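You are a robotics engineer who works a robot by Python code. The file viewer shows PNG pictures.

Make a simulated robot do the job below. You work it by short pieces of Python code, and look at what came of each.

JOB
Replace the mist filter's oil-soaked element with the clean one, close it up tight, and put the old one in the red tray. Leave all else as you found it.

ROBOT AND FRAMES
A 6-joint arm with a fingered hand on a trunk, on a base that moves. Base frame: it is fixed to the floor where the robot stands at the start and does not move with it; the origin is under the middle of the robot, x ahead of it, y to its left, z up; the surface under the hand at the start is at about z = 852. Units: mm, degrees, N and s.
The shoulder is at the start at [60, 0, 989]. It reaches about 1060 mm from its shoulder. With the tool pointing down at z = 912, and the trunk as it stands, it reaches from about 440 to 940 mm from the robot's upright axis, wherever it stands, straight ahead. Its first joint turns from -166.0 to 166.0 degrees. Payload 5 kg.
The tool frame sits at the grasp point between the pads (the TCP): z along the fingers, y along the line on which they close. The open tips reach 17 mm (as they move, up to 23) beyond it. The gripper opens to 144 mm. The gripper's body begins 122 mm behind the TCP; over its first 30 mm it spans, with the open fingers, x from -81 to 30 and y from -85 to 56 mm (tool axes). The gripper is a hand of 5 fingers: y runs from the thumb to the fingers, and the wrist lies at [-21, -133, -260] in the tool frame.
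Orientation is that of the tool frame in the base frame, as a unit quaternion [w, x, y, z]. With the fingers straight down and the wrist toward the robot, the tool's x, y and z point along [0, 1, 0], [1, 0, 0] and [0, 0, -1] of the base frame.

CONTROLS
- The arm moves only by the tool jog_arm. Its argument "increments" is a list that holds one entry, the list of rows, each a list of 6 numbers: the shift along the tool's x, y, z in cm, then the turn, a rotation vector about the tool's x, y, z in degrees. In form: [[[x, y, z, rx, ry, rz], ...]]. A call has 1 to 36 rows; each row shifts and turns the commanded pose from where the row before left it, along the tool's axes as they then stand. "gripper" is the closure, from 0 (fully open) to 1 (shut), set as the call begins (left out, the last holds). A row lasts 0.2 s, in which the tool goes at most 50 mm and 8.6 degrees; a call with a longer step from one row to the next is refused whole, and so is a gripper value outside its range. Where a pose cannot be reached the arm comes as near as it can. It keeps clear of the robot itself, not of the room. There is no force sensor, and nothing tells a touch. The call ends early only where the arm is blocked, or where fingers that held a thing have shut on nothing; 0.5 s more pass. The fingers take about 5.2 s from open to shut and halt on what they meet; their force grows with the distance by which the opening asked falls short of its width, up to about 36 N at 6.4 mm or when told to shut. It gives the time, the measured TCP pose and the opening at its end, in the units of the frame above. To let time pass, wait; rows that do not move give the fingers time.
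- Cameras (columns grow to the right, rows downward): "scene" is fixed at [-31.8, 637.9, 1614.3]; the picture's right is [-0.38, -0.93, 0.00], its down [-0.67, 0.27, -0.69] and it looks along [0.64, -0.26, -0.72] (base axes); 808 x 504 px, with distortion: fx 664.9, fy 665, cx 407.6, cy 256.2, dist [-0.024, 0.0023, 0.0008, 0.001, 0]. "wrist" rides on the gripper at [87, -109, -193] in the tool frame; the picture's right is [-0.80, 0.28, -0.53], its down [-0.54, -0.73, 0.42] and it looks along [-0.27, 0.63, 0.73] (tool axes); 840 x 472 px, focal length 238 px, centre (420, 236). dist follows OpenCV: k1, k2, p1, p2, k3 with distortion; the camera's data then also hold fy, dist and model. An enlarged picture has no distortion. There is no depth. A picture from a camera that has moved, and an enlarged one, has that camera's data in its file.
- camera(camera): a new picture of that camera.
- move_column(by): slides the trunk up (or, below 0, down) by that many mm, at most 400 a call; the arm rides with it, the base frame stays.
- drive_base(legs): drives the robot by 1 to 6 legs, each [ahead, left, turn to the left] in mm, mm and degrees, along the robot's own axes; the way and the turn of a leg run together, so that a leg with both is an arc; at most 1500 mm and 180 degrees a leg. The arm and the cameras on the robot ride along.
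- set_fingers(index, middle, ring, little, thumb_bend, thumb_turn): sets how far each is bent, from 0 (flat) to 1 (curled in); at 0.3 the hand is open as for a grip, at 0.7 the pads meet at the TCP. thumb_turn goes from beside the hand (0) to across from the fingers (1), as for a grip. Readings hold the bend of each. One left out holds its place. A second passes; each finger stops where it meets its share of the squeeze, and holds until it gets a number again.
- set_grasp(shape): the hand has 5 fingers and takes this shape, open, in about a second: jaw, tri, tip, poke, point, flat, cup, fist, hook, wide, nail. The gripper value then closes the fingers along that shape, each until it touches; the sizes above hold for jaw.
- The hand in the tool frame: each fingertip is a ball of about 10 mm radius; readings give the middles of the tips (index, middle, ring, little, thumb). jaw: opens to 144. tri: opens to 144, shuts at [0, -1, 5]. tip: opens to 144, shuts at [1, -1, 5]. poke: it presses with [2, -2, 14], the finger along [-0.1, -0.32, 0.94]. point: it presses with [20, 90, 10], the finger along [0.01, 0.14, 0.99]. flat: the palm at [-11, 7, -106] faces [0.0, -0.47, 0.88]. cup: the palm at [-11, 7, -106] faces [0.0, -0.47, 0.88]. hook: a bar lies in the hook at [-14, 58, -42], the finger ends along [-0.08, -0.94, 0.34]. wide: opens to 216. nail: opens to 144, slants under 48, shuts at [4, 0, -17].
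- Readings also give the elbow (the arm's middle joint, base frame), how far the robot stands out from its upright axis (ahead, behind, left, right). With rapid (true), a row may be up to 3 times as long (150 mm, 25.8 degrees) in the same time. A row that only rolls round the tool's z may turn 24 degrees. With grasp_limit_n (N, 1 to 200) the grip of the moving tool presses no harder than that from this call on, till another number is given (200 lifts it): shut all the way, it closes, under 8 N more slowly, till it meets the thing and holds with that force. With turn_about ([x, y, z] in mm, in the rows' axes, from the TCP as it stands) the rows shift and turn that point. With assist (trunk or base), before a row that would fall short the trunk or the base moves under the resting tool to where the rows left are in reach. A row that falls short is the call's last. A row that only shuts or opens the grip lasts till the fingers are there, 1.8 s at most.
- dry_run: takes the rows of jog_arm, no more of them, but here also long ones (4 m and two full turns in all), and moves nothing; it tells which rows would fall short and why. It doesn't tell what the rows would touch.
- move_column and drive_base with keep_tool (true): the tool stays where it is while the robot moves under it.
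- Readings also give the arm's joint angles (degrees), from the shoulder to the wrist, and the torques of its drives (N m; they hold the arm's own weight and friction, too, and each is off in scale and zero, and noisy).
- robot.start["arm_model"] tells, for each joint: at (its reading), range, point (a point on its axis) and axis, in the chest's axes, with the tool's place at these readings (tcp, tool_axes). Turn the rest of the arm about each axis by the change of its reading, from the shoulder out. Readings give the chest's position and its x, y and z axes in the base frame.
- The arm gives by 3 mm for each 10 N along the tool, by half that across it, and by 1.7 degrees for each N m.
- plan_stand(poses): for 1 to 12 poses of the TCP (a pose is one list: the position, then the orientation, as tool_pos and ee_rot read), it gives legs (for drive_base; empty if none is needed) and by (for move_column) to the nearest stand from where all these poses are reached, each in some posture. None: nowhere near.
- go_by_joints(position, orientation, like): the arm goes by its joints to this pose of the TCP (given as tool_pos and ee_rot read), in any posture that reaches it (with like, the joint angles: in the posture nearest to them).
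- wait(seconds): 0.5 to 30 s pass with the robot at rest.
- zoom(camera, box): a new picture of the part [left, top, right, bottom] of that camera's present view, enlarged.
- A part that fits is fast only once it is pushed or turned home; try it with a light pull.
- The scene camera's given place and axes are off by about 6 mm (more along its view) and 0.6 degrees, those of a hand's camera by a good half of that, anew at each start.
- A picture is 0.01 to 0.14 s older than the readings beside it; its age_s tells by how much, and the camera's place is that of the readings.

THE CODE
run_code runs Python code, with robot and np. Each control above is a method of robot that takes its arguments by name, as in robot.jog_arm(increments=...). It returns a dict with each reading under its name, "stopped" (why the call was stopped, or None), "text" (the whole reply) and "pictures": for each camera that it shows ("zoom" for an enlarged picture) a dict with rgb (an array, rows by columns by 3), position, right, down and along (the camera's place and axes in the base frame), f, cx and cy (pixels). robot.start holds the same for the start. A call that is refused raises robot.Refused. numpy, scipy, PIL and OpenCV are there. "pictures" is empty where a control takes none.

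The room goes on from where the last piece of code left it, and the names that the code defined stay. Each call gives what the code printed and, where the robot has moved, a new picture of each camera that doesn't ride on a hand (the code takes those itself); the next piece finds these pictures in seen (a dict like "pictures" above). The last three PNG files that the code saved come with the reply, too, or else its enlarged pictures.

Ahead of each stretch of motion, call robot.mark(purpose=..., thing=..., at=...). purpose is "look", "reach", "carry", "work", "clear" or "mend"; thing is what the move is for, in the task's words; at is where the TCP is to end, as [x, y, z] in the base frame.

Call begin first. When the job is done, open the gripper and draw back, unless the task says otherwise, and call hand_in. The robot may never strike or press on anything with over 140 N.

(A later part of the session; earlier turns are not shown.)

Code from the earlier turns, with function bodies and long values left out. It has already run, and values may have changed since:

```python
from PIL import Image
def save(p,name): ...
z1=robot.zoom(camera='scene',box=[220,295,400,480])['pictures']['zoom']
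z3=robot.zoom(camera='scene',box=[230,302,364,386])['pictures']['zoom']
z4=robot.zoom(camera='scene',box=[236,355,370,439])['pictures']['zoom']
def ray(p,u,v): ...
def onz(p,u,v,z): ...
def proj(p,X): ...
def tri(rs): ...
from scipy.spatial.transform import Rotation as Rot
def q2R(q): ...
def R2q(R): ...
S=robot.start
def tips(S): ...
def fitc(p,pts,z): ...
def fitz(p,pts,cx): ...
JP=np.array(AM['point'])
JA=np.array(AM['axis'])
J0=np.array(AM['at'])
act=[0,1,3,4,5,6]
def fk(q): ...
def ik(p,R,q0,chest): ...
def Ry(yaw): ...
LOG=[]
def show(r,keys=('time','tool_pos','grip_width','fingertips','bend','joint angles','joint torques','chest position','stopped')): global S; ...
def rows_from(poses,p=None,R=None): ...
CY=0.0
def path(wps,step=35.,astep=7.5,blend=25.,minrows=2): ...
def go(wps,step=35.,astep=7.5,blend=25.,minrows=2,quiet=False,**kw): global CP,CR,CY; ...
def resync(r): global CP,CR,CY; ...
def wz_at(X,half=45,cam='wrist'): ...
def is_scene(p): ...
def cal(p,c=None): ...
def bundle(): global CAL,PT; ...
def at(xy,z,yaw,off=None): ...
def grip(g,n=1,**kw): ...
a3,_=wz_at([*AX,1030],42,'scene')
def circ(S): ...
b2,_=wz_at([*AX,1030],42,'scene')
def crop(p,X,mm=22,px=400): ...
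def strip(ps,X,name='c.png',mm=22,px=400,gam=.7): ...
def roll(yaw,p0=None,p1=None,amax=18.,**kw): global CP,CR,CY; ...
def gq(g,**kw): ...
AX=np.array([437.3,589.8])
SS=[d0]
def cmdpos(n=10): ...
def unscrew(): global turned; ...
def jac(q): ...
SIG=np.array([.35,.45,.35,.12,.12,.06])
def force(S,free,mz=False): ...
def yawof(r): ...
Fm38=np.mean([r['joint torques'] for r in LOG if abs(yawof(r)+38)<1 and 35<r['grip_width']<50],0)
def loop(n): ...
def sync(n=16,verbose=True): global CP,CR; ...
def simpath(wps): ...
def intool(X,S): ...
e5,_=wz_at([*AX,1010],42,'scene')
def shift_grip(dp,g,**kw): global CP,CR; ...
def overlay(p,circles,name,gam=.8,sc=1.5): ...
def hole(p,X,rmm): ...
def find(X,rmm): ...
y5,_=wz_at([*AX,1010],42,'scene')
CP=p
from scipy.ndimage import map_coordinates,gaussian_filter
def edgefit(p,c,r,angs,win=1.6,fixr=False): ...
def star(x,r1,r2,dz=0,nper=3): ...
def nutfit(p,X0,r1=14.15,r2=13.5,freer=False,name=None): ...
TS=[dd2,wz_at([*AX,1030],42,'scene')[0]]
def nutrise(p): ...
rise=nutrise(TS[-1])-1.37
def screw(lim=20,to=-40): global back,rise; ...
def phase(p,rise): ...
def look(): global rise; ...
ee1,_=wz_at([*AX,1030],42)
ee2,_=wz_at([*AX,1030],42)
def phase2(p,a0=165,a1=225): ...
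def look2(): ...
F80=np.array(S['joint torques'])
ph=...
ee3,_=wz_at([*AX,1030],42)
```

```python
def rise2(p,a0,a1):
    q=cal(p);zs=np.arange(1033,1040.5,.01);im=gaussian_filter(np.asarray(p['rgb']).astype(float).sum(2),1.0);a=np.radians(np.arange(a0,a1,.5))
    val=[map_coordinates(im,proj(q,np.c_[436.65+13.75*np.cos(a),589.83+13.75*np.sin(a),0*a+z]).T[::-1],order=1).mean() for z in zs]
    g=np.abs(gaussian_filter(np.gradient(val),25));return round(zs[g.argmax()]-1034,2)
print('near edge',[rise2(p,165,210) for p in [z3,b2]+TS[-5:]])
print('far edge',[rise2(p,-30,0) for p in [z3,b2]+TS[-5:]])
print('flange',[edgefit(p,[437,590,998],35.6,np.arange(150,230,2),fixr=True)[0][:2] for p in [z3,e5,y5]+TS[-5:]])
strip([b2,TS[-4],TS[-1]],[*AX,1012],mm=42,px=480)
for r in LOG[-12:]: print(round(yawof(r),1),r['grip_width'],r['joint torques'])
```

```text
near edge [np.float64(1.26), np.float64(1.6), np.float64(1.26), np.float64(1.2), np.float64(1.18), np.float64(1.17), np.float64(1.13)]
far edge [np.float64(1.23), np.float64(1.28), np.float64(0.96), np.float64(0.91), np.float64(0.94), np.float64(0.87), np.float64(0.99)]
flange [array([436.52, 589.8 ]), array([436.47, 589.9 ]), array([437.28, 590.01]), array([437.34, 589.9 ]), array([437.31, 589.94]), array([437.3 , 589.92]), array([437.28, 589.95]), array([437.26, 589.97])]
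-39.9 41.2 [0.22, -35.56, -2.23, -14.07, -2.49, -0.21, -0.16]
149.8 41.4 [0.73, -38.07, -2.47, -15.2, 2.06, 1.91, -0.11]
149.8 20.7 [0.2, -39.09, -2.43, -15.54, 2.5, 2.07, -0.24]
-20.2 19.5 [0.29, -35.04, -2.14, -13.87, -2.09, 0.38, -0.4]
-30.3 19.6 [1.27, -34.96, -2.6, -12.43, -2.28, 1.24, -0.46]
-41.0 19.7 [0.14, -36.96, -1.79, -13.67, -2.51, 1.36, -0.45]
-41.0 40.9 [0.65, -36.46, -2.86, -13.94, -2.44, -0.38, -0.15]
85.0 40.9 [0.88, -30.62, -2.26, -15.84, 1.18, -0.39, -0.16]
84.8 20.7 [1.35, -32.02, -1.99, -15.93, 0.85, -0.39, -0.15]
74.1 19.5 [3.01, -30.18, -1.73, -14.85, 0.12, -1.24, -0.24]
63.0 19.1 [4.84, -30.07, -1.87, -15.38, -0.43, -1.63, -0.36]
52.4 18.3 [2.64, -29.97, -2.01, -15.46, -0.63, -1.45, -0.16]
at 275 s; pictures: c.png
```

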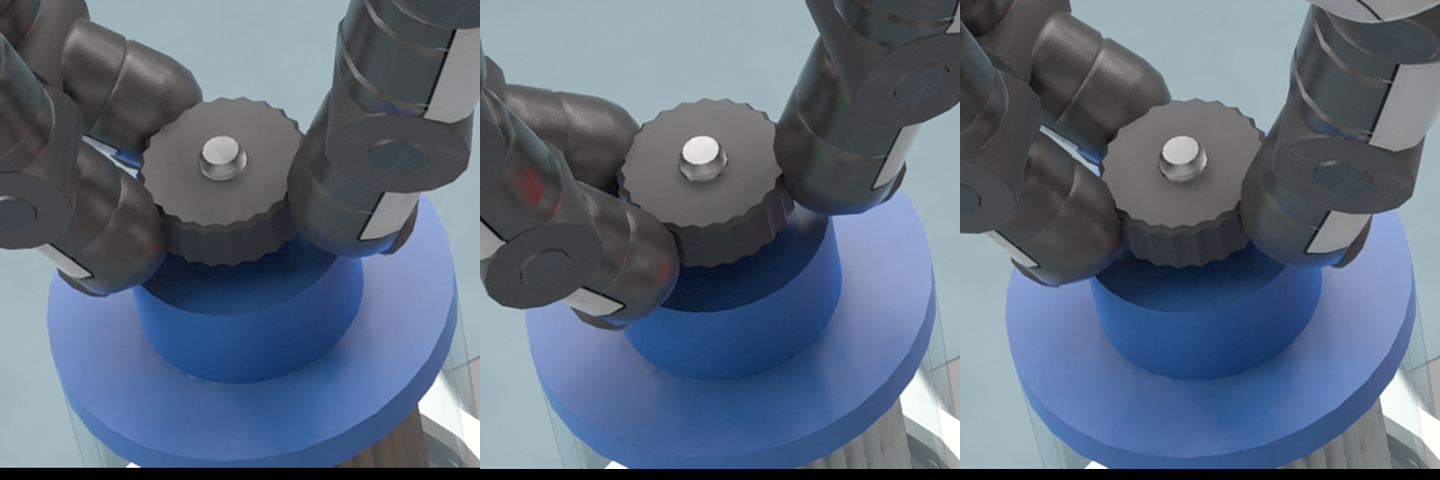

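```python
def wphase(p):
    q=cal(p);im=gaussian_filter(np.sqrt(np.asarray(p['rgb']).astype(float).sum(2)),.7);gy,gx=np.gradient(im);G=np.minimum(np.hypot(gx,gy),.5)
    u,v=proj(q,[436.65,589.83,1038]);c=np.asarray(p['rgb']).astype(float).sum(2)
    best=[]
    for ph in np.arange(0,15,.5):
        P0,_=star(np.array([436.65,589.83,1035.2,0,0,ph]),14.1,13.35,nper=4)
        D=np.array([[dx,dy,0] for dx in np.arange(-2,2.01,.1) for dy in np.arange(-2,2.01,.1)])
        uv=proj(q,P0[None]+D[:,None]);best.append(map_coordinates(G,[uv[...,1],uv[...,0]],order=1).mean(1).max())
    return np.argmax(best)*.5
print(wphase(ee1),wphase(ee2),wphase(ee3));pw=wphase(ee3);EW=[ee3]
for y in (41,30,19):
    roll(y,amax=6);p2_=look2();EW.append(wz_at([*AX,1030],42)[0]);pw2=wphase(EW[-1])
    mv=(ph-p2_+2)%15-2;mw=(pw-pw2+2)%15-2;ph=p2_;pw=pw2;print('nut moved',round(mv,1),mw)
    if mw<2.5 or S['grip_width']<14:break
save(EW[-1],'a.png');strip(TS[-3:],[*AX,1034]);strip(EW[-3:],[*AX,1034],'b.png')
```

```text
8.0 14.0 7.5
ypr | [41.33 -0.26 -0.01] | time=276.0 | tool_pos=[435.8, 591.4, 1034.2] | grip_width=18.2 | joint torques=[4.31, -30.52, -2.13, -15.98, -1.27, -0.56, -0.3] | stopped=None
>> yaw 41 phase 13.7 F [ 7.97 -1.78 -0.85  0.13] tips [[12.5, 16.8, 6.0], [-13.3, 19.1, 5.5]] [-2.0, -20.3, 3.8]
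nut moved 8.0 8.5
ypr | [30.76 -0.38  0.48] | time=276.8 | tool_pos=[436.4, 591.1, 1033.7] | grip_width=18.2 | joint torques=[3.32, -29.64, -2.94, -15.88, -1.75, 0.01, -0.12] | stopped=None
>> yaw 30 phase 6.8 F [ 8.3  -1.56 -1.18  0.05] tips [[12.4, 16.5, 5.1], [-13.6, 19.4, 6.4]] [-2.0, -20.3, 3.8]
nut moved 6.9 8.0
ypr | [20.11 -0.34  0.52] | time=277.7 | tool_pos=[436.8, 591.4, 1033.8] | grip_width=18.2 | joint torques=[3.23, -31.06, -2.23, -14.61, -2.1, 0.76, -0.07] | stopped=None
>> yaw 19 phase 13.9 F [ 7.   -5.04  1.58 -0.06] tips [[12.4, 16.5, 5.1], [-13.6, 19.4, 6.4]] [-3.4, -21.0, 2.7]
nut moved 7.9 6.5
at 278 s; pictures: scene, a.png, c.png, b.png
```

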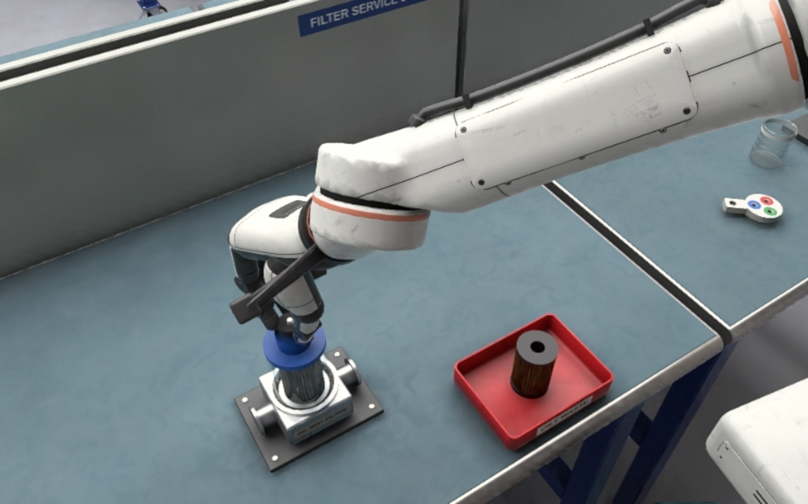

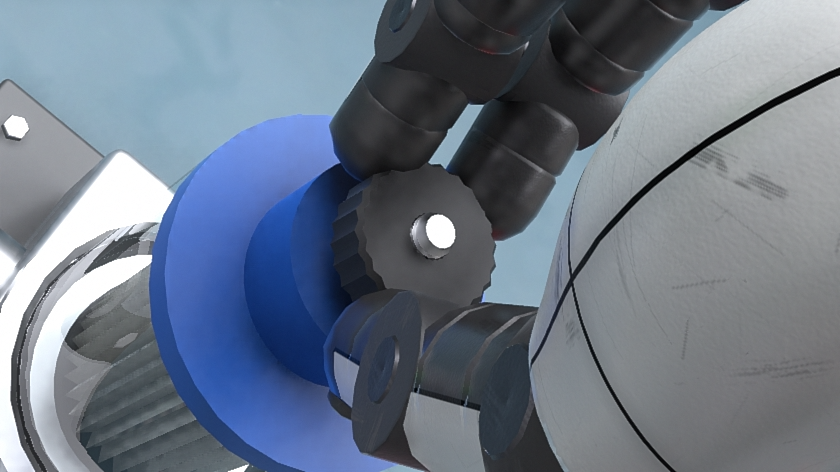

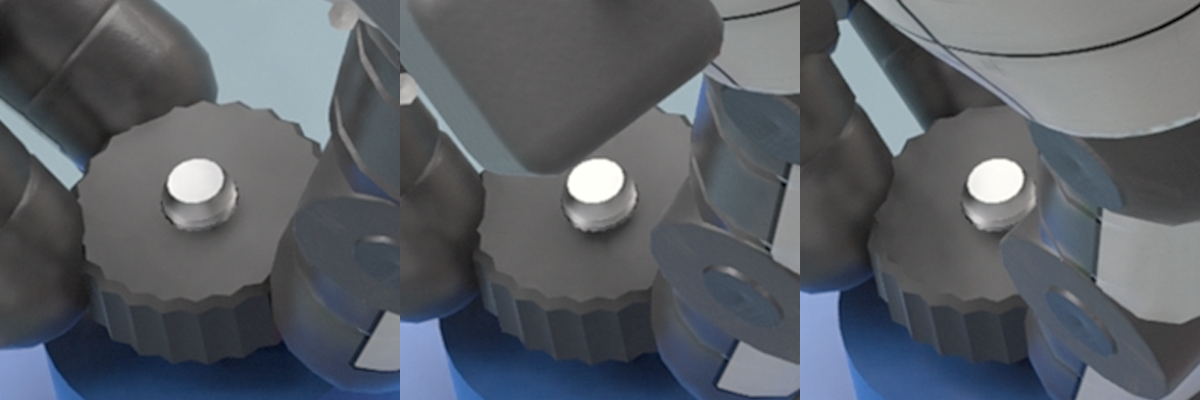

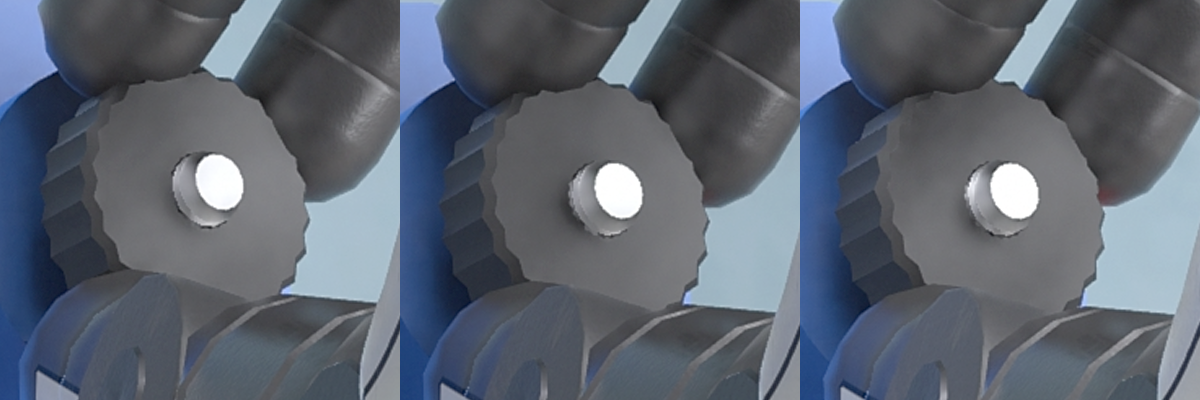

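```python
def frames(q):
    R=np.eye(3);t=np.zeros(3);out=[]
    for i in act:
        ax=JA[i]/np.linalg.norm(JA[i]);Ri=Rot.from_rotvec(ax*np.radians(q[i]-J0[i])).as_matrix()
        pt=R@JP[i]+t;a=R@ax;t=R@(JP[i]-Ri@JP[i])+t;R=R@Ri;out.append((pt/1000,a,R))
    return out
def regress(q,j):
    Fr=frames(q);p,a,_=Fr[j];g=np.cross([0,0,1.],a);row=[1.]
    for k in range(j,6): row+=list(g@Fr[k][2])
    return row
free=[r for r in LOG if (r['grip_width']>38 and not 125<r['time']<150.5 and r['tool_pos'][2]>871) or r['tool_pos'][2]>1060]
print(len(free));W=[]
for j in range(6):
    A_=np.array([regress(r['joint angles'],j) for r in free]);b_=np.array([r['joint torques'][act[j]] for r in free])
    w_=np.linalg.solve(A_.T@A_+1e-3*np.eye(A_.shape[1]),A_.T@b_);W.append(w_);SIG[j]=(A_@w_-b_).std()
print(SIG)
def wrench(r):
    fr=np.zeros(7);fr[act]=[np.dot(regress(r['joint angles'],j),W[j]) for j in range(6)];return force(r,fr,True)
for r in LOG:
    if r['grip_width']<25 and (r['time']>225 or r['time']<31): print(r['time'],round(yawof(r)),wrench(r))
```

```text
50
[0.42 0.42 0.38 0.08 0.07 0.05]
12.0 -38 [-0.68 -0.83  0.77 -0.03]
15.2 60 [-0.86 -2.49  0.94 -0.09]
18.0 147 [ 1.23 -4.76  2.87  0.03]
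26.0 -38 [-0.45 -0.2   0.8  -0.04]
29.9 147 [-3.92 -7.82  7.21  0.12]
228.9 -40 [-0.76 -2.47  2.74 -0.02]
235.9 150 [1.24 0.49 0.44 0.09]
239.8 -40 [-3.75 -6.57  2.04 -0.05]
247.1 150 [ 0.68 -0.23  0.74 -0.05]
251.0 -40 [ 0.19 -3.02  3.34 -0.12]
259.0 150 [-0.39  0.69  1.69  0.11]
262.8 -20 [-3.1  -2.6   1.82  0.02]
263.8 -30 [-3.05 -6.28  1.22 -0.06]
264.8 -41 [-4.04 -6.89  3.82 -0.07]
271.6 85 [ 0.16 -2.14  0.59 -0.06]
272.7 74 [ 1.96 -2.88 -1.39 -0.15]
273.8 63 [ 2.85 -4.56 -0.19 -0.17]
275.0 52 [ 1.32 -2.81 -0.34 -0.22]
276.0 41 [ 1.36 -5.96  1.77 -0.26]
276.8 31 [ 1.94 -4.97  0.81 -0.42]
277.7 20 [ 0.68 -6.68  2.23 -0.53]
at 278 s; pictures: none, as the robot has not moved
```

```python
for y in (8,-3,-14):
    roll(y,amax=6);EW.append(wz_at([*AX,1030],42)[0]);pw2=wphase(EW[-1]);mw=(pw-pw2+2)%15-2;pw=pw2
    Wn=wrench(S);print('nut moved',mw,Wn,S['fingertips'])
    if mw<3.5 or S['grip_width']<14 or Wn[3]<-0.8:break
save(EW[-1],'a.png');strip(EW[-3:],[*AX,1034],'b.png')
```

```text
ypr | [ 9.08 -0.26  0.22] | time=278.7 | tool_pos=[437.5, 590.9, 1032.7] | grip_width=18.7 | joint torques=[2.05, -30.77, -1.68, -13.81, -1.92, 0.87, -0.02] | stopped=None
nut moved 5.0 [-0.95 -5.07  0.57 -0.53] [[12.9, 17.2, 5.1], [-14.2, 19.7, 4.8], [-35.3, -6.0, -92.5], [-52.3, -8.0, -100.0], [-3.4, -21.0, 2.7]]
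ypr | [-2.27 -0.56  0.25] | time=279.7 | tool_pos=[439.1, 593.9, 1034.1] | grip_width=19.3 | joint torques=[2.57, -33.01, -2.1, -11.29, -1.76, 3.1, -0.73] | stopped=None
nut moved 11.5 [ -6.8  -14.83   4.49  -0.33] [[12.1, 13.7, 4.1], [-14.5, 18.0, 5.3], [-35.3, -6.0, -92.5], [-52.3, -8.0, -100.0], [19.0, -5.8, -2.1]]
ypr | [-13.56  -0.3    0.93] | time=280.8 | tool_pos=[440.4, 595.5, 1036.4] | grip_width=13.5 | joint torques=[1.51, -30.59, -1.94, -6.37, -0.59, 4.68, -1.23] | stopped=None
nut moved -1.0 [-11.48 -19.45  -0.12  -0.21] [[11.6, 11.2, 2.8], [-14.4, 16.8, 7.5], [-35.3, -6.0, -92.5], [-52.3, -8.0, -100.0], [16.0, -3.4, -3.0]]
at 281 s; pictures: scene, a.png, b.png
```

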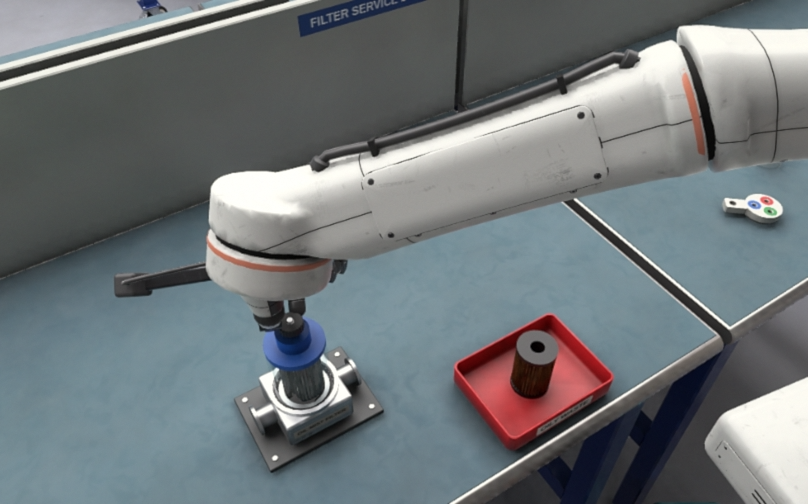

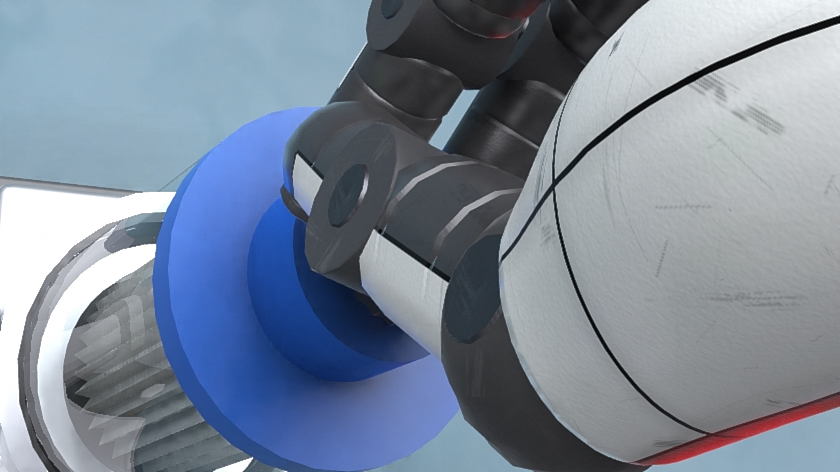

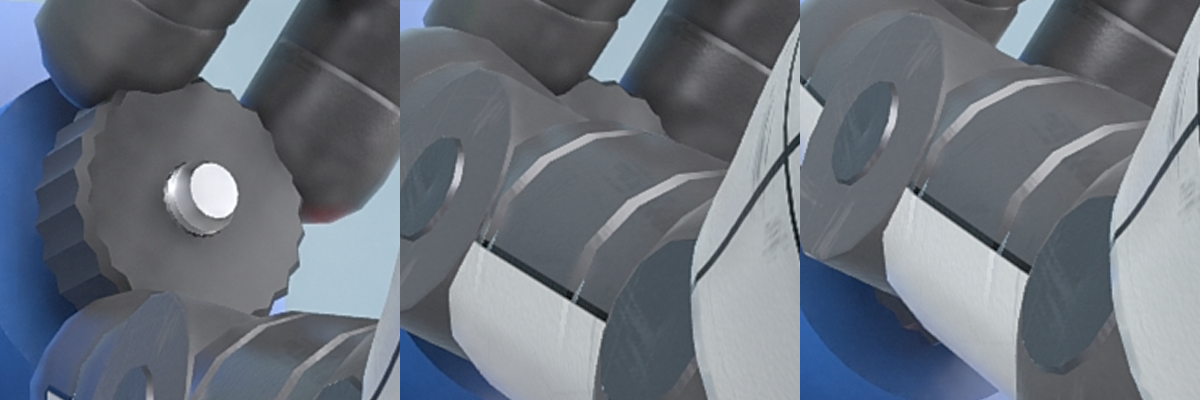

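```python
ff0,_=wz_at([*AX,1030],42,'scene');print('before',phase2(ff0,170,245),rise2(ff0,165,210))
robot.mark(purpose='clear',thing='knurled nut',at=[437,590,1100])
go([((CP[0]+2,CP[1]+4,1050),CY),((CP[0]+2,CP[1]+4,1100),CY)],step=9,blend=5,gripper=0.0,grasp_limit_n=200)
ff1,_=wz_at([*AX,1030],42,'scene');print('after',phase2(ff1,170,245),rise2(ff1,165,210),'start',rise2(z3,165,210))
strip([z3,ff0,ff1],[*AX,1030],'a.png',mm=26,px=450)
ff2,_=wz_at([*AX,990],60);save(ff2,'b.png')
```

```text
before 6.6 1.14
ypr | [-13.97  -0.14   0.18] | time=283.2 | tool_pos=[438.9, 593.6, 1099.1] | grip_width=136.4 | fingertips=[[11.6, 81.0, 4.7], [-12.2, 81.8, 6.1], [-35.5, -8.8, -78.3], [-52.1, -11.8, -88.5], [-0.1, -82.8, 1.9]] | bend=[0.3, 0.3, 0.95, 0.96, 0.34, 0.97] | joint angles=[-68.0, 36.3, 0.0, 67.4, -64.2, 88.2, 66.4] | joint torques=[0.55, -33.45, -1.94, -15.43, -2.49, -0.59, -0.05] | chest position=[1.4, 2.4, 1157.7] | stopped=None
after 7.4 1.23 start 1.26
at 285 s; pictures: scene, a.png, b.png
```

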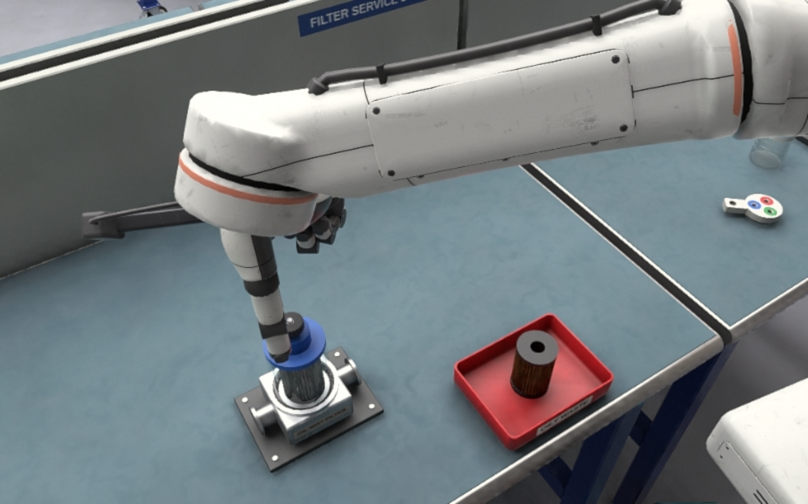

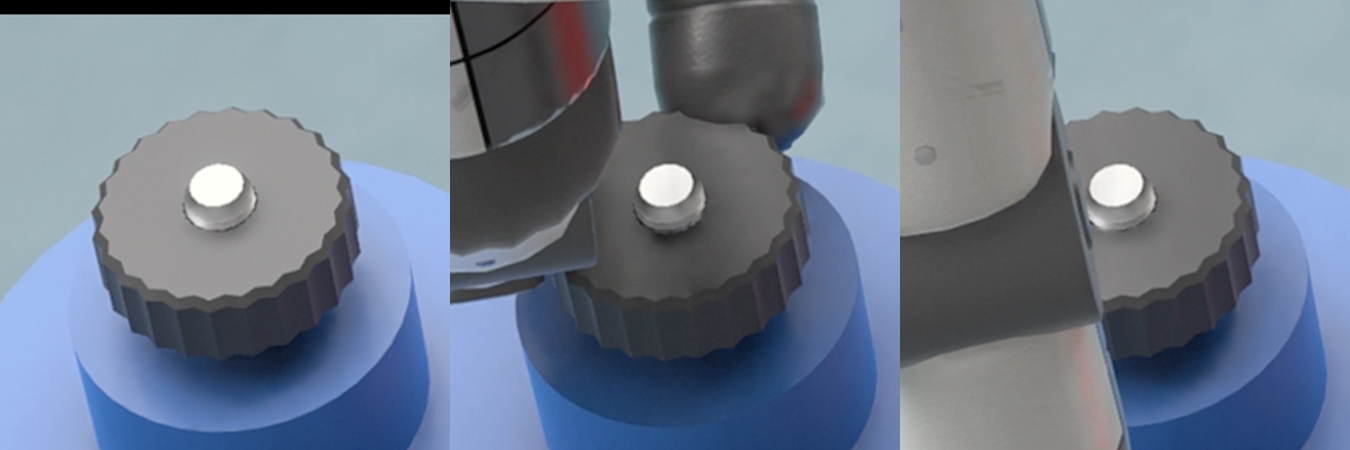

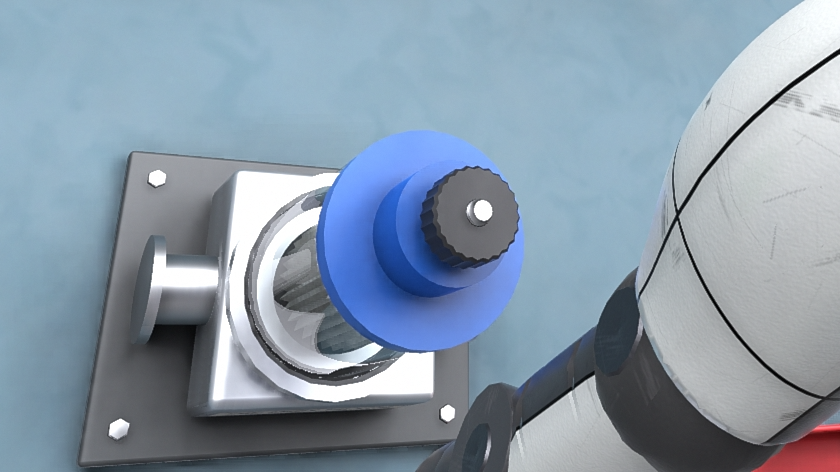

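```python
ff3=robot.zoom(camera='scene',box=[230,302,364,386])['pictures']['zoom'];ff3['S']=S
def fine(p,a0,a1):
    q=cal(p);im=gaussian_filter(np.asarray(p['rgb']).astype(float).sum(2),.6);a=np.radians(np.arange(a0,a1,.5));rr=np.linspace(12.6,14.6,201);out=[]
    for t in a:
        uv=proj(q,np.c_[436.65+rr*np.cos(t),589.83+rr*np.sin(t),0*rr+1035.2]);v=map_coordinates(im,uv.T[::-1],order=3,prefilter=False)
        out.append(rr[np.abs(np.gradient(v)).argmax()])
    out=np.array(out);A_=np.c_[np.ones_like(a),np.cos(24*a),np.sin(24*a)];c=np.linalg.lstsq(A_,out,rcond=None)[0]
    return np.array([c[0],np.degrees(np.arctan2(c[2],c[1]))/24%15,(A_@c-out).std()])
np.set_printoptions(precision=3)
for n,p in [('start',z3),('start a3',a3),('+97',b2),('+185',SS[0])]+[(f'T{round(yawof(p["S"]))}',p) for p in TS[-9:]]+[('slip',ff0),('now',ff1),('now',ff3)]:
    print(n,'near',fine(p,178,223),'far',fine(p,-38,7))
im=np.hstack([np.asarray(z3['rgb'])[40:240,260:480],np.asarray(ff3['rgb'])[40:240,260:480]]).astype(np.uint8);Image.fromarray(im).resize((1320,600),Image.BICUBIC).save('a.png')
```

```text
start near [13.686  9.464  0.036] far [13.695  9.595  0.068]
start a3 near [13.681  9.315  0.052] far [13.508 10.458  0.191]
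+97 near [13.432  1.922  0.092] far [13.849  1.427  0.064]
+185 near [13.239 14.145  0.033] far [14.141 13.838  0.047]
T-41 near [13.733 14.133  0.054] far [13.142  0.607  0.279]
T85 near [13.686 14.098  0.044] far [13.61  14.157  0.088]
T85 near [13.725 13.999  0.046] far [13.571 14.135  0.096]
T74 near [13.74   7.918  0.051] far [13.517  8.341  0.081]
T63 near [13.722  0.949  0.1  ] far [13.533  0.81   0.089]
T52 near [13.588  9.503  0.414] far [13.457  6.309  0.09 ]
T41 near [13.615  1.305  0.474] far [13.333 12.159  0.221]
T31 near [13.503  4.324  0.55 ] far [13.429 13.937  0.658]
T20 near [13.775  2.053  0.564] far [13.392 13.508  0.486]
slip near [13.798  6.862  0.057] far [13.168  9.21   0.303]
now near [13.695  7.53   0.05 ] far [13.566  7.91   0.073]
now near [13.7    7.652  0.042] far [13.57   7.933  0.078]
at 287 s; pictures: a.png
```

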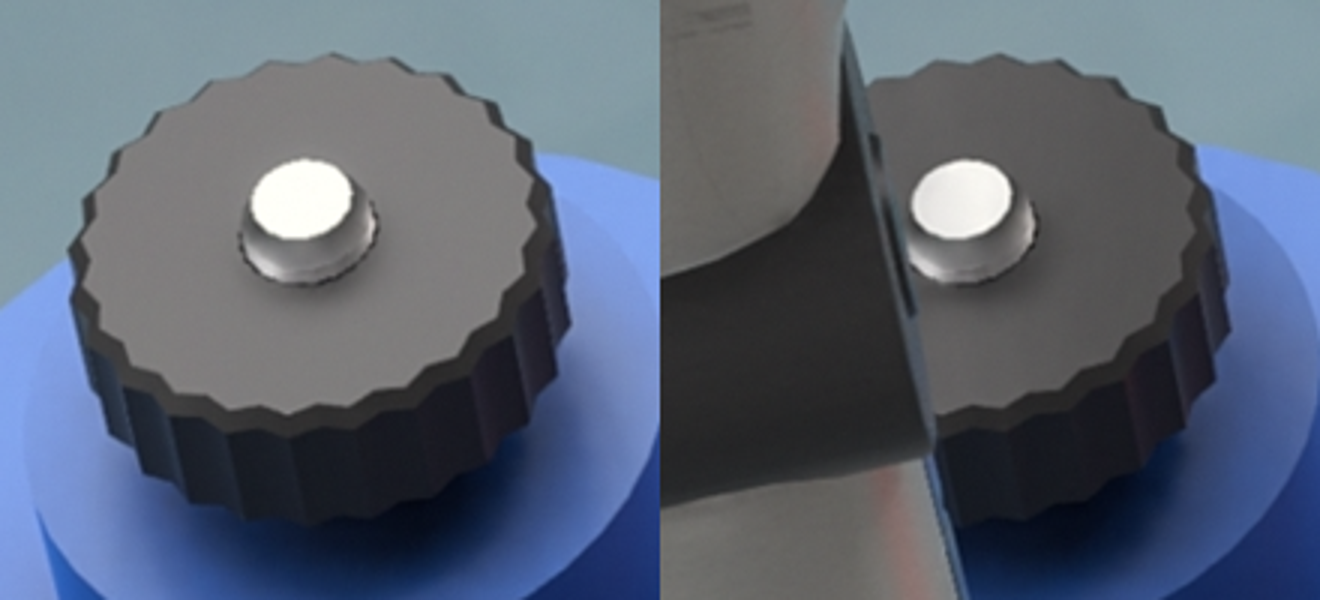

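```python
def fine2(p,a0,a1,ph):
    """edge of the top face, searched close to the known knurl outline"""
    q=cal(p);im=gaussian_filter(np.asarray(p['rgb']).astype(float).sum(2),.6);a=np.radians(np.arange(a0,a1,.5));out=[]
    for t in a:
        r0=13.68+.28*np.cos(24*(t-np.radians(ph)));rr=r0+np.linspace(-.5,.5,101)
        uv=proj(q,np.c_[436.65+rr*np.cos(t),589.83+rr*np.sin(t),0*rr+1035.2]);v=map_coordinates(im,uv.T[::-1],order=3,prefilter=False)
        out.append(rr[np.abs(np.gradient(v)).argmax()]-r0)
    return np.median(out),np.std(out)
for n,p,ph_ in [('start',z3,9.5),('+97',b2,1.6),('T85 open',TS[-8],14.1),('T85',TS[-7],14),('T74',TS[-6],8),('T63',TS[-5],1),('T52',TS[-4],6.6),('T41',TS[-3],13.7),('T31',TS[-2],6.8),('T20',TS[-1],13.9),('now',ff1,7.6),('now',ff3,7.6)]:
    a=fine2(p,165,195,ph_);b=fine2(p,-30,0,ph_);print(f'{n:9s} near {a[0]:.3f} ({a[1]:.2f}) far {b[0]:.3f} ({b[1]:.2f}) lower by {(a[0]-b[0])/2/.75:.3f}',wrench(p['S']) if n[0]=='T' else '')
print([wphase(p) for p in EW[:5]])
overlay(EW[5],[],'a.png');strip([EW[4],EW[5]],[*AX,1034],'b.png',px=600)
```

```text
start     near 0.050 (0.04) far 0.020 (0.05) lower by 0.020 
+97       near -0.210 (0.03) far 0.160 (0.06) lower by -0.247 
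T85 open  near 0.055 (0.03) far -0.120 (0.04) lower by 0.117 [-0.098  0.464 -1.293 -0.019]
T85       near 0.090 (0.03) far -0.160 (0.05) lower by 0.167 [ 0.161 -2.144  0.588 -0.064]
T74       near 0.125 (0.02) far -0.135 (0.07) lower by 0.173 [ 1.958 -2.883 -1.386 -0.155]
T63       near 0.125 (0.03) far -0.210 (0.05) lower by 0.223 [ 2.848 -4.557 -0.193 -0.166]
T52       near 0.150 (0.04) far -0.215 (0.09) lower by 0.243 [ 1.32  -2.815 -0.339 -0.221]
T41       near 0.165 (0.05) far -0.320 (0.09) lower by 0.323 [ 1.36  -5.96   1.767 -0.263]
T31       near 0.155 (0.24) far -0.105 (0.29) lower by 0.173 [ 1.942 -4.972  0.81  -0.424]
T20       near 0.210 (0.22) far -0.350 (0.35) lower by 0.373 [ 0.68  -6.675  2.226 -0.533]
now       near 0.070 (0.03) far -0.075 (0.06) lower by 0.097 
now       near 0.060 (0.04) far -0.075 (0.06) lower by 0.090 
[np.float64(7.5), np.float64(14.0), np.float64(6.0), np.float64(14.5), np.float64(9.5)]
at 287 s; pictures: a.png, b.png
```

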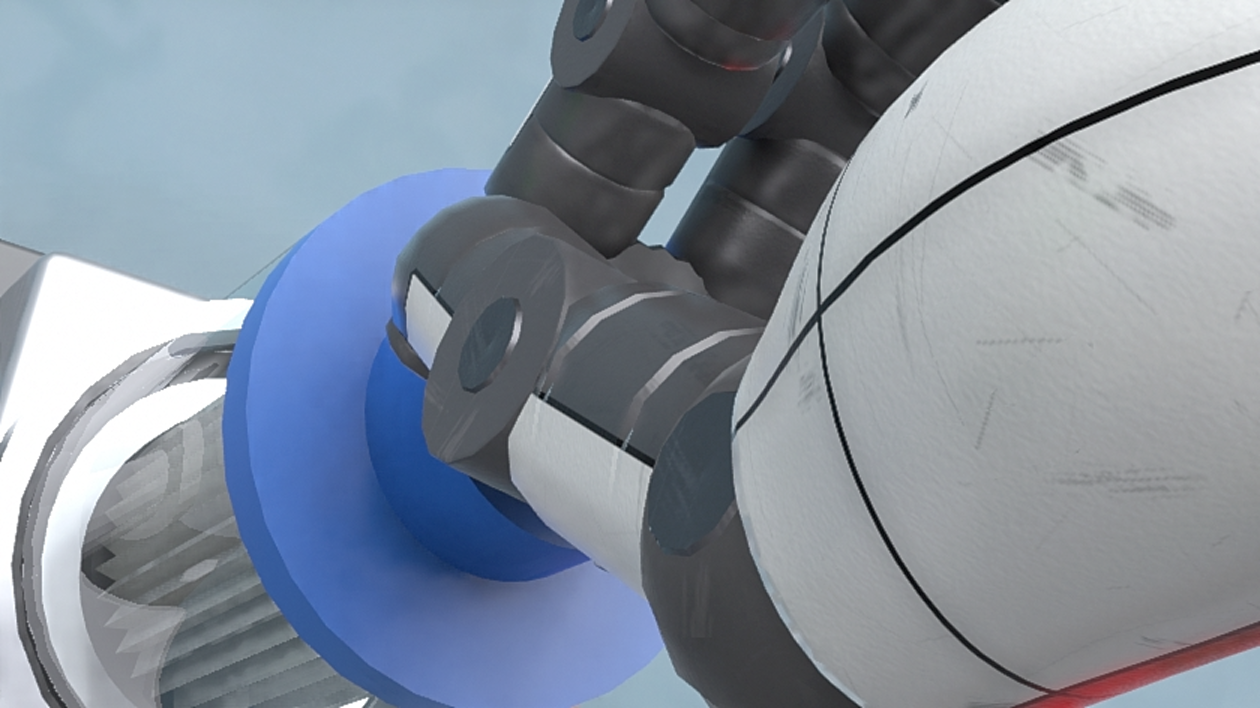

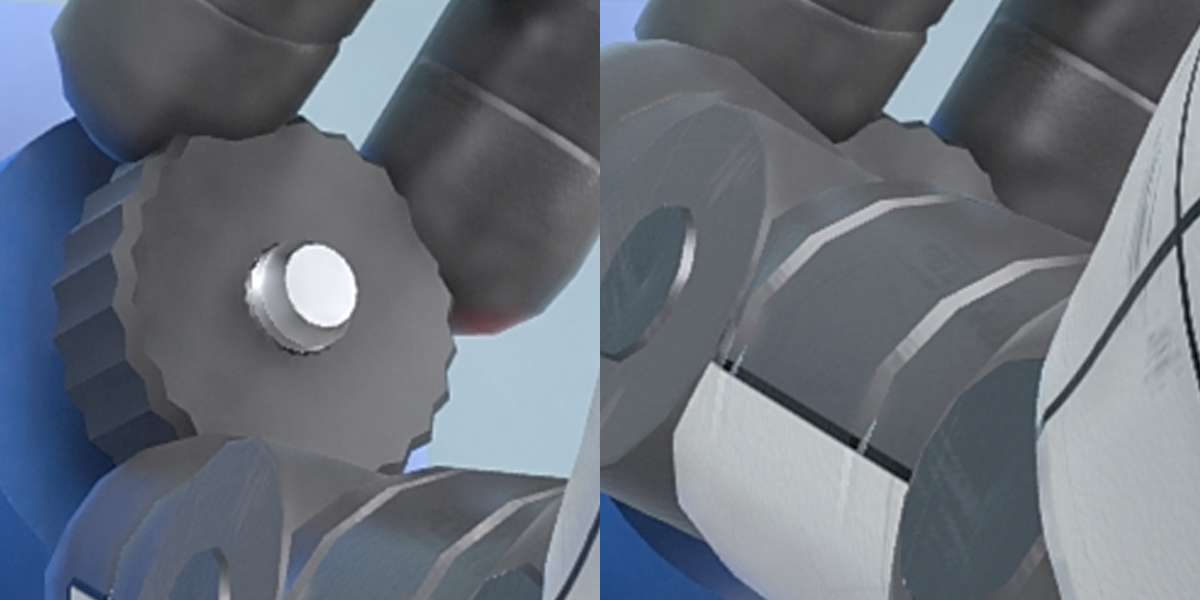

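```python
sync(30)
robot.mark(purpose='mend',thing='knurled nut (check and snug after the thumb slipped)',at=[437,589.8,1034])
go([((437,589.8,1065),85),((437,589.8,1034),85)],step=9,astep=6,blend=8,gripper=0.7,quiet=True)
def look3():
    p=wz_at([*AX,1030],42,'scene')[0];TS.append(p);ph=phase2(p,max(CY,20)+80,max(CY,20)+140);a=fine2(p,165,195,ph);b=fine2(p,-30,0,ph)
    print(f'>> yaw {CY} phase {ph} near {a[0]:.3f} far {b[0]:.3f}',wrench(S),[S['fingertips'][i] for i in (0,1,4)]);return ph
look3()
gq(1.0,grasp_limit_n=30);look3()
go([((437,589.8,1037),85)],minrows=1,quiet=True);look3()
roll(74,[437,589.8,1033.8],amax=6);look3()
roll(63,amax=6);look3()
strip(TS[-3:],[*AX,1034])
```

```text
sync d [-0.382  0.141 -0.085] [ 0.103 -0.189 -0.084] rms 0.84
ypr | [85.19  0.    0.11] | time=298.9 | tool_pos=[437.0, 590.1, 1033.7] | grip_width=43.2 | joint torques=[1.79, -31.74, -2.12, -15.89, 1.09, -0.46, -0.22] | stopped=None
>> yaw 85.0 phase 7.4 near 0.075 far -0.090 [ 0.358 -0.896  0.087 -0.014] [[13.1, 32.6, 6.2], [-12.0, 32.6, 5.6], [1.1, -33.0, 3.9]]
ypr | [85.19 -0.11  0.12] | time=300.6 | tool_pos=[437.0, 589.9, 1033.5] | grip_width=23.1 | joint torques=[1.82, -31.91, -2.23, -15.11, 1.08, -0.35, -0.17] | stopped=None
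>> yaw 85.0 phase 7.2 near 0.190 far -0.200 [-0.023 -1.518  0.046 -0.08 ] [[12.8, 19.7, 5.5], [-13.8, 20.6, 5.3], [0.6, -21.3, 3.0]]
ypr | [85.19 -0.11  0.12] | time=301.3 | tool_pos=[437.3, 589.1, 1034.4] | grip_width=20.6 | joint torques=[2.08, -34.24, -1.68, -17.15, 1.35, -0.29, -0.1] | stopped=None
>> yaw 85.0 phase 7.2 near 0.180 far -0.190 [-0.299 -2.258  4.059 -0.102] [[12.8, 19.7, 5.5], [-12.4, 20.1, 5.1], [-0.4, -21.2, 4.3]]
ypr | [74.26 -0.1   0.13] | time=302.3 | tool_pos=[435.2, 591.0, 1033.4] | grip_width=19.4 | joint torques=[2.62, -30.32, -2.27, -15.79, 0.14, -1.74, -0.22] | stopped=None
>> yaw 74 phase 7.4 near 0.185 far -0.205 [ 3.406 -0.833 -1.81  -0.165] [[12.7, 17.9, 4.9], [-12.4, 20.1, 5.1], [-4.5, -20.8, 2.8]]
ypr | [63.65 -0.14  0.39] | time=303.4 | tool_pos=[434.9, 591.0, 1033.4] | grip_width=18.8 | joint torques=[4.51, -30.74, -2.05, -16.17, -0.43, -2.07, -0.13] | stopped=None
>> yaw 63 phase 7.2 near 0.180 far -0.210 [ 4.161 -3.229 -0.034 -0.404] [[12.9, 15.7, 4.8], [-13.5, 21.1, 6.0], [-6.2, -21.5, 2.6]]
at 303 s; pictures: scene, c.png
```

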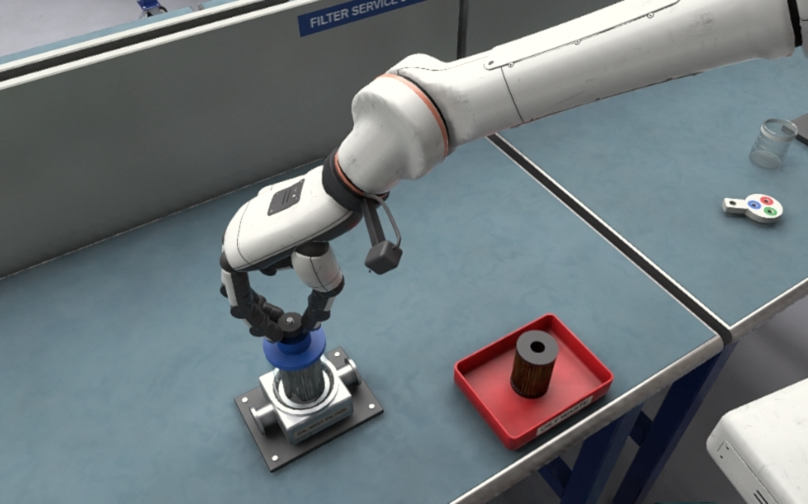

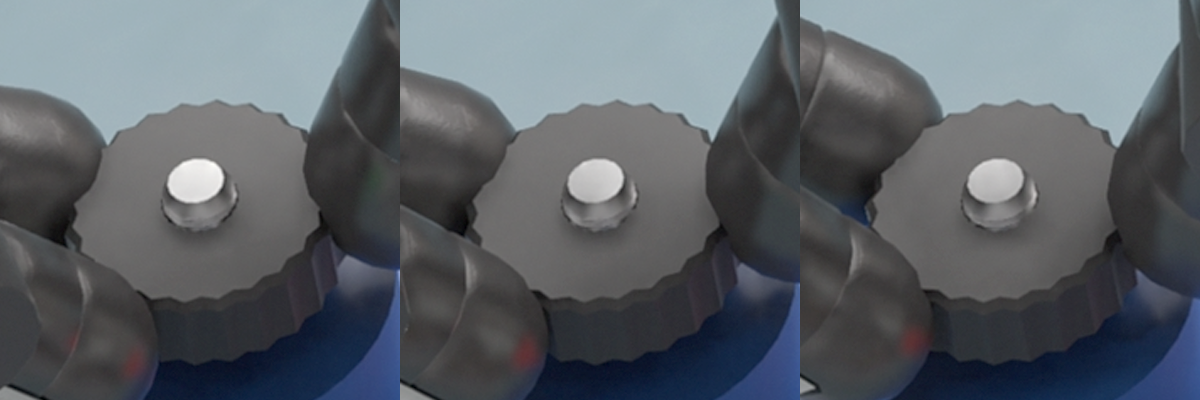

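```python
robot.mark(purpose='clear',thing='mist filter',at=[500,330,1130])
gq(0.7);look3()
go([((437,589.8,1130),63),((500,330,1130),45)],step=35,blend=40,gripper=0.0,grasp_limit_n=200)
if S['grip_width']<138: gq(0.0)
gg1=robot.zoom(camera='scene',box=[220,295,400,480])['pictures']['zoom'];gg2=robot.zoom(camera='scene',box=[230,302,364,386])['pictures']['zoom'];gg3=robot.zoom(camera='scene',box=[236,355,370,439])['pictures']['zoom']
print(phase2(gg2),fine2(gg2,165,195,7.5))
Image.fromarray(np.hstack([np.asarray(z1['rgb'])[:,170:630],np.asarray(gg1['rgb'])[:,170:630]]).astype(np.uint8)).save('a.png')
Image.fromarray(np.hstack([np.asarray(z4['rgb'])[:,120:720],np.asarray(gg3['rgb'])[:,120:720]]).astype(np.uint8)).save('b.png')
```

```text
ypr | [63.04  0.16  0.2 ] | time=305.1 | tool_pos=[437.2, 589.5, 1033.6] | grip_width=43.6 | joint torques=[0.32, -30.22, -2.13, -16.41, 0.12, -1.48, -0.15] | stopped=None
>> yaw 63 phase 7.7 near 0.070 far -0.110 [-0.094 -0.264 -0.489 -0.021] [[12.0, 31.1, 4.9], [-13.4, 31.8, 5.9], [-0.1, -33.3, 3.4]]
ypr | [44.97  0.18  0.42] | time=308.0 | tool_pos=[499.3, 328.7, 1130.4] | grip_width=136.4 | fingertips=[[11.9, 78.9, 6.0], [-13.3, 82.0, 6.4], [-34.4, -9.8, -79.5], [-51.5, -11.9, -87.8], [0.6, -82.8, 3.3]] | bend=[0.31, 0.3, 0.95, 0.96, 0.34, 0.97] | joint angles=[-31.0, -1.8, 0.0, 114.5, 6.7, 37.4, -34.5] | joint torques=[0.53, -18.57, -2.42, -17.08, 0.46, -1.33, -0.14] | chest position=[1.5, 2.6, 1157.9] | stopped=None
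ypr | [44.82  0.13  0.32] | time=308.4 | tool_pos=[499.4, 328.8, 1130.5] | grip_width=136.4 | joint torques=[0.36, -18.51, -1.99, -16.68, 0.28, -1.37, -0.19] | stopped=None
7.5 (np.float64(0.07000000000000028), np.float64(0.03417438937111933))
at 309 s; pictures: scene, a.png, b.png
```

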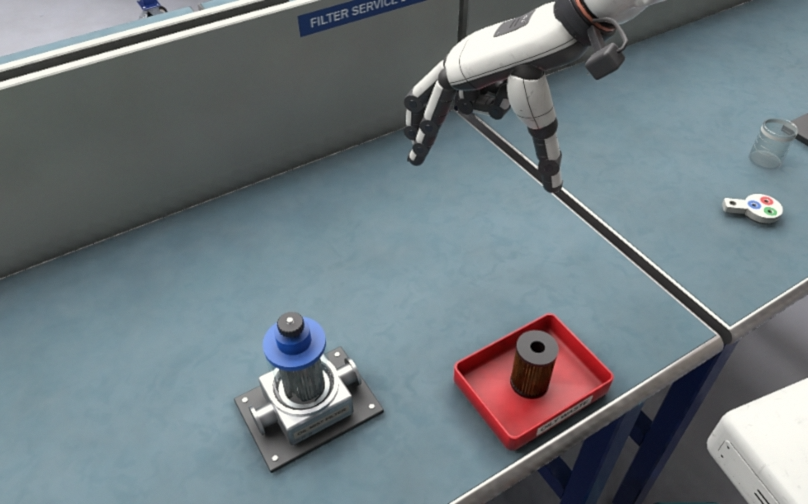

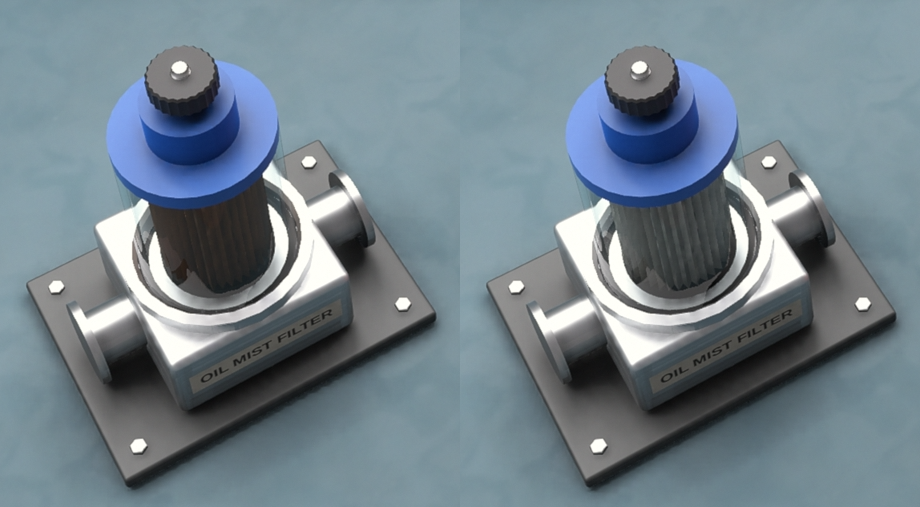

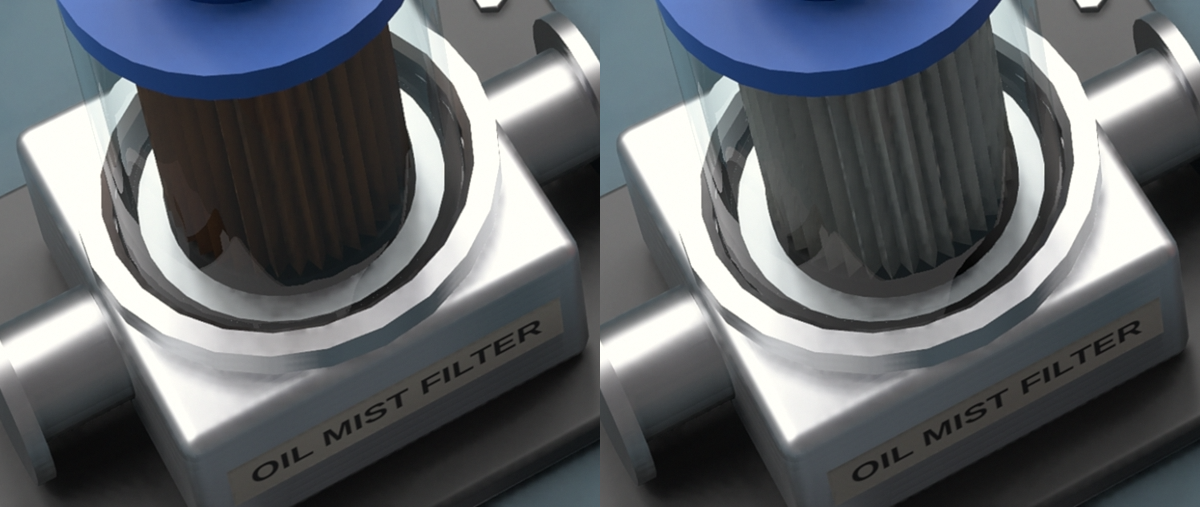

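Request:
hand_in()

```text
Handed in.
```

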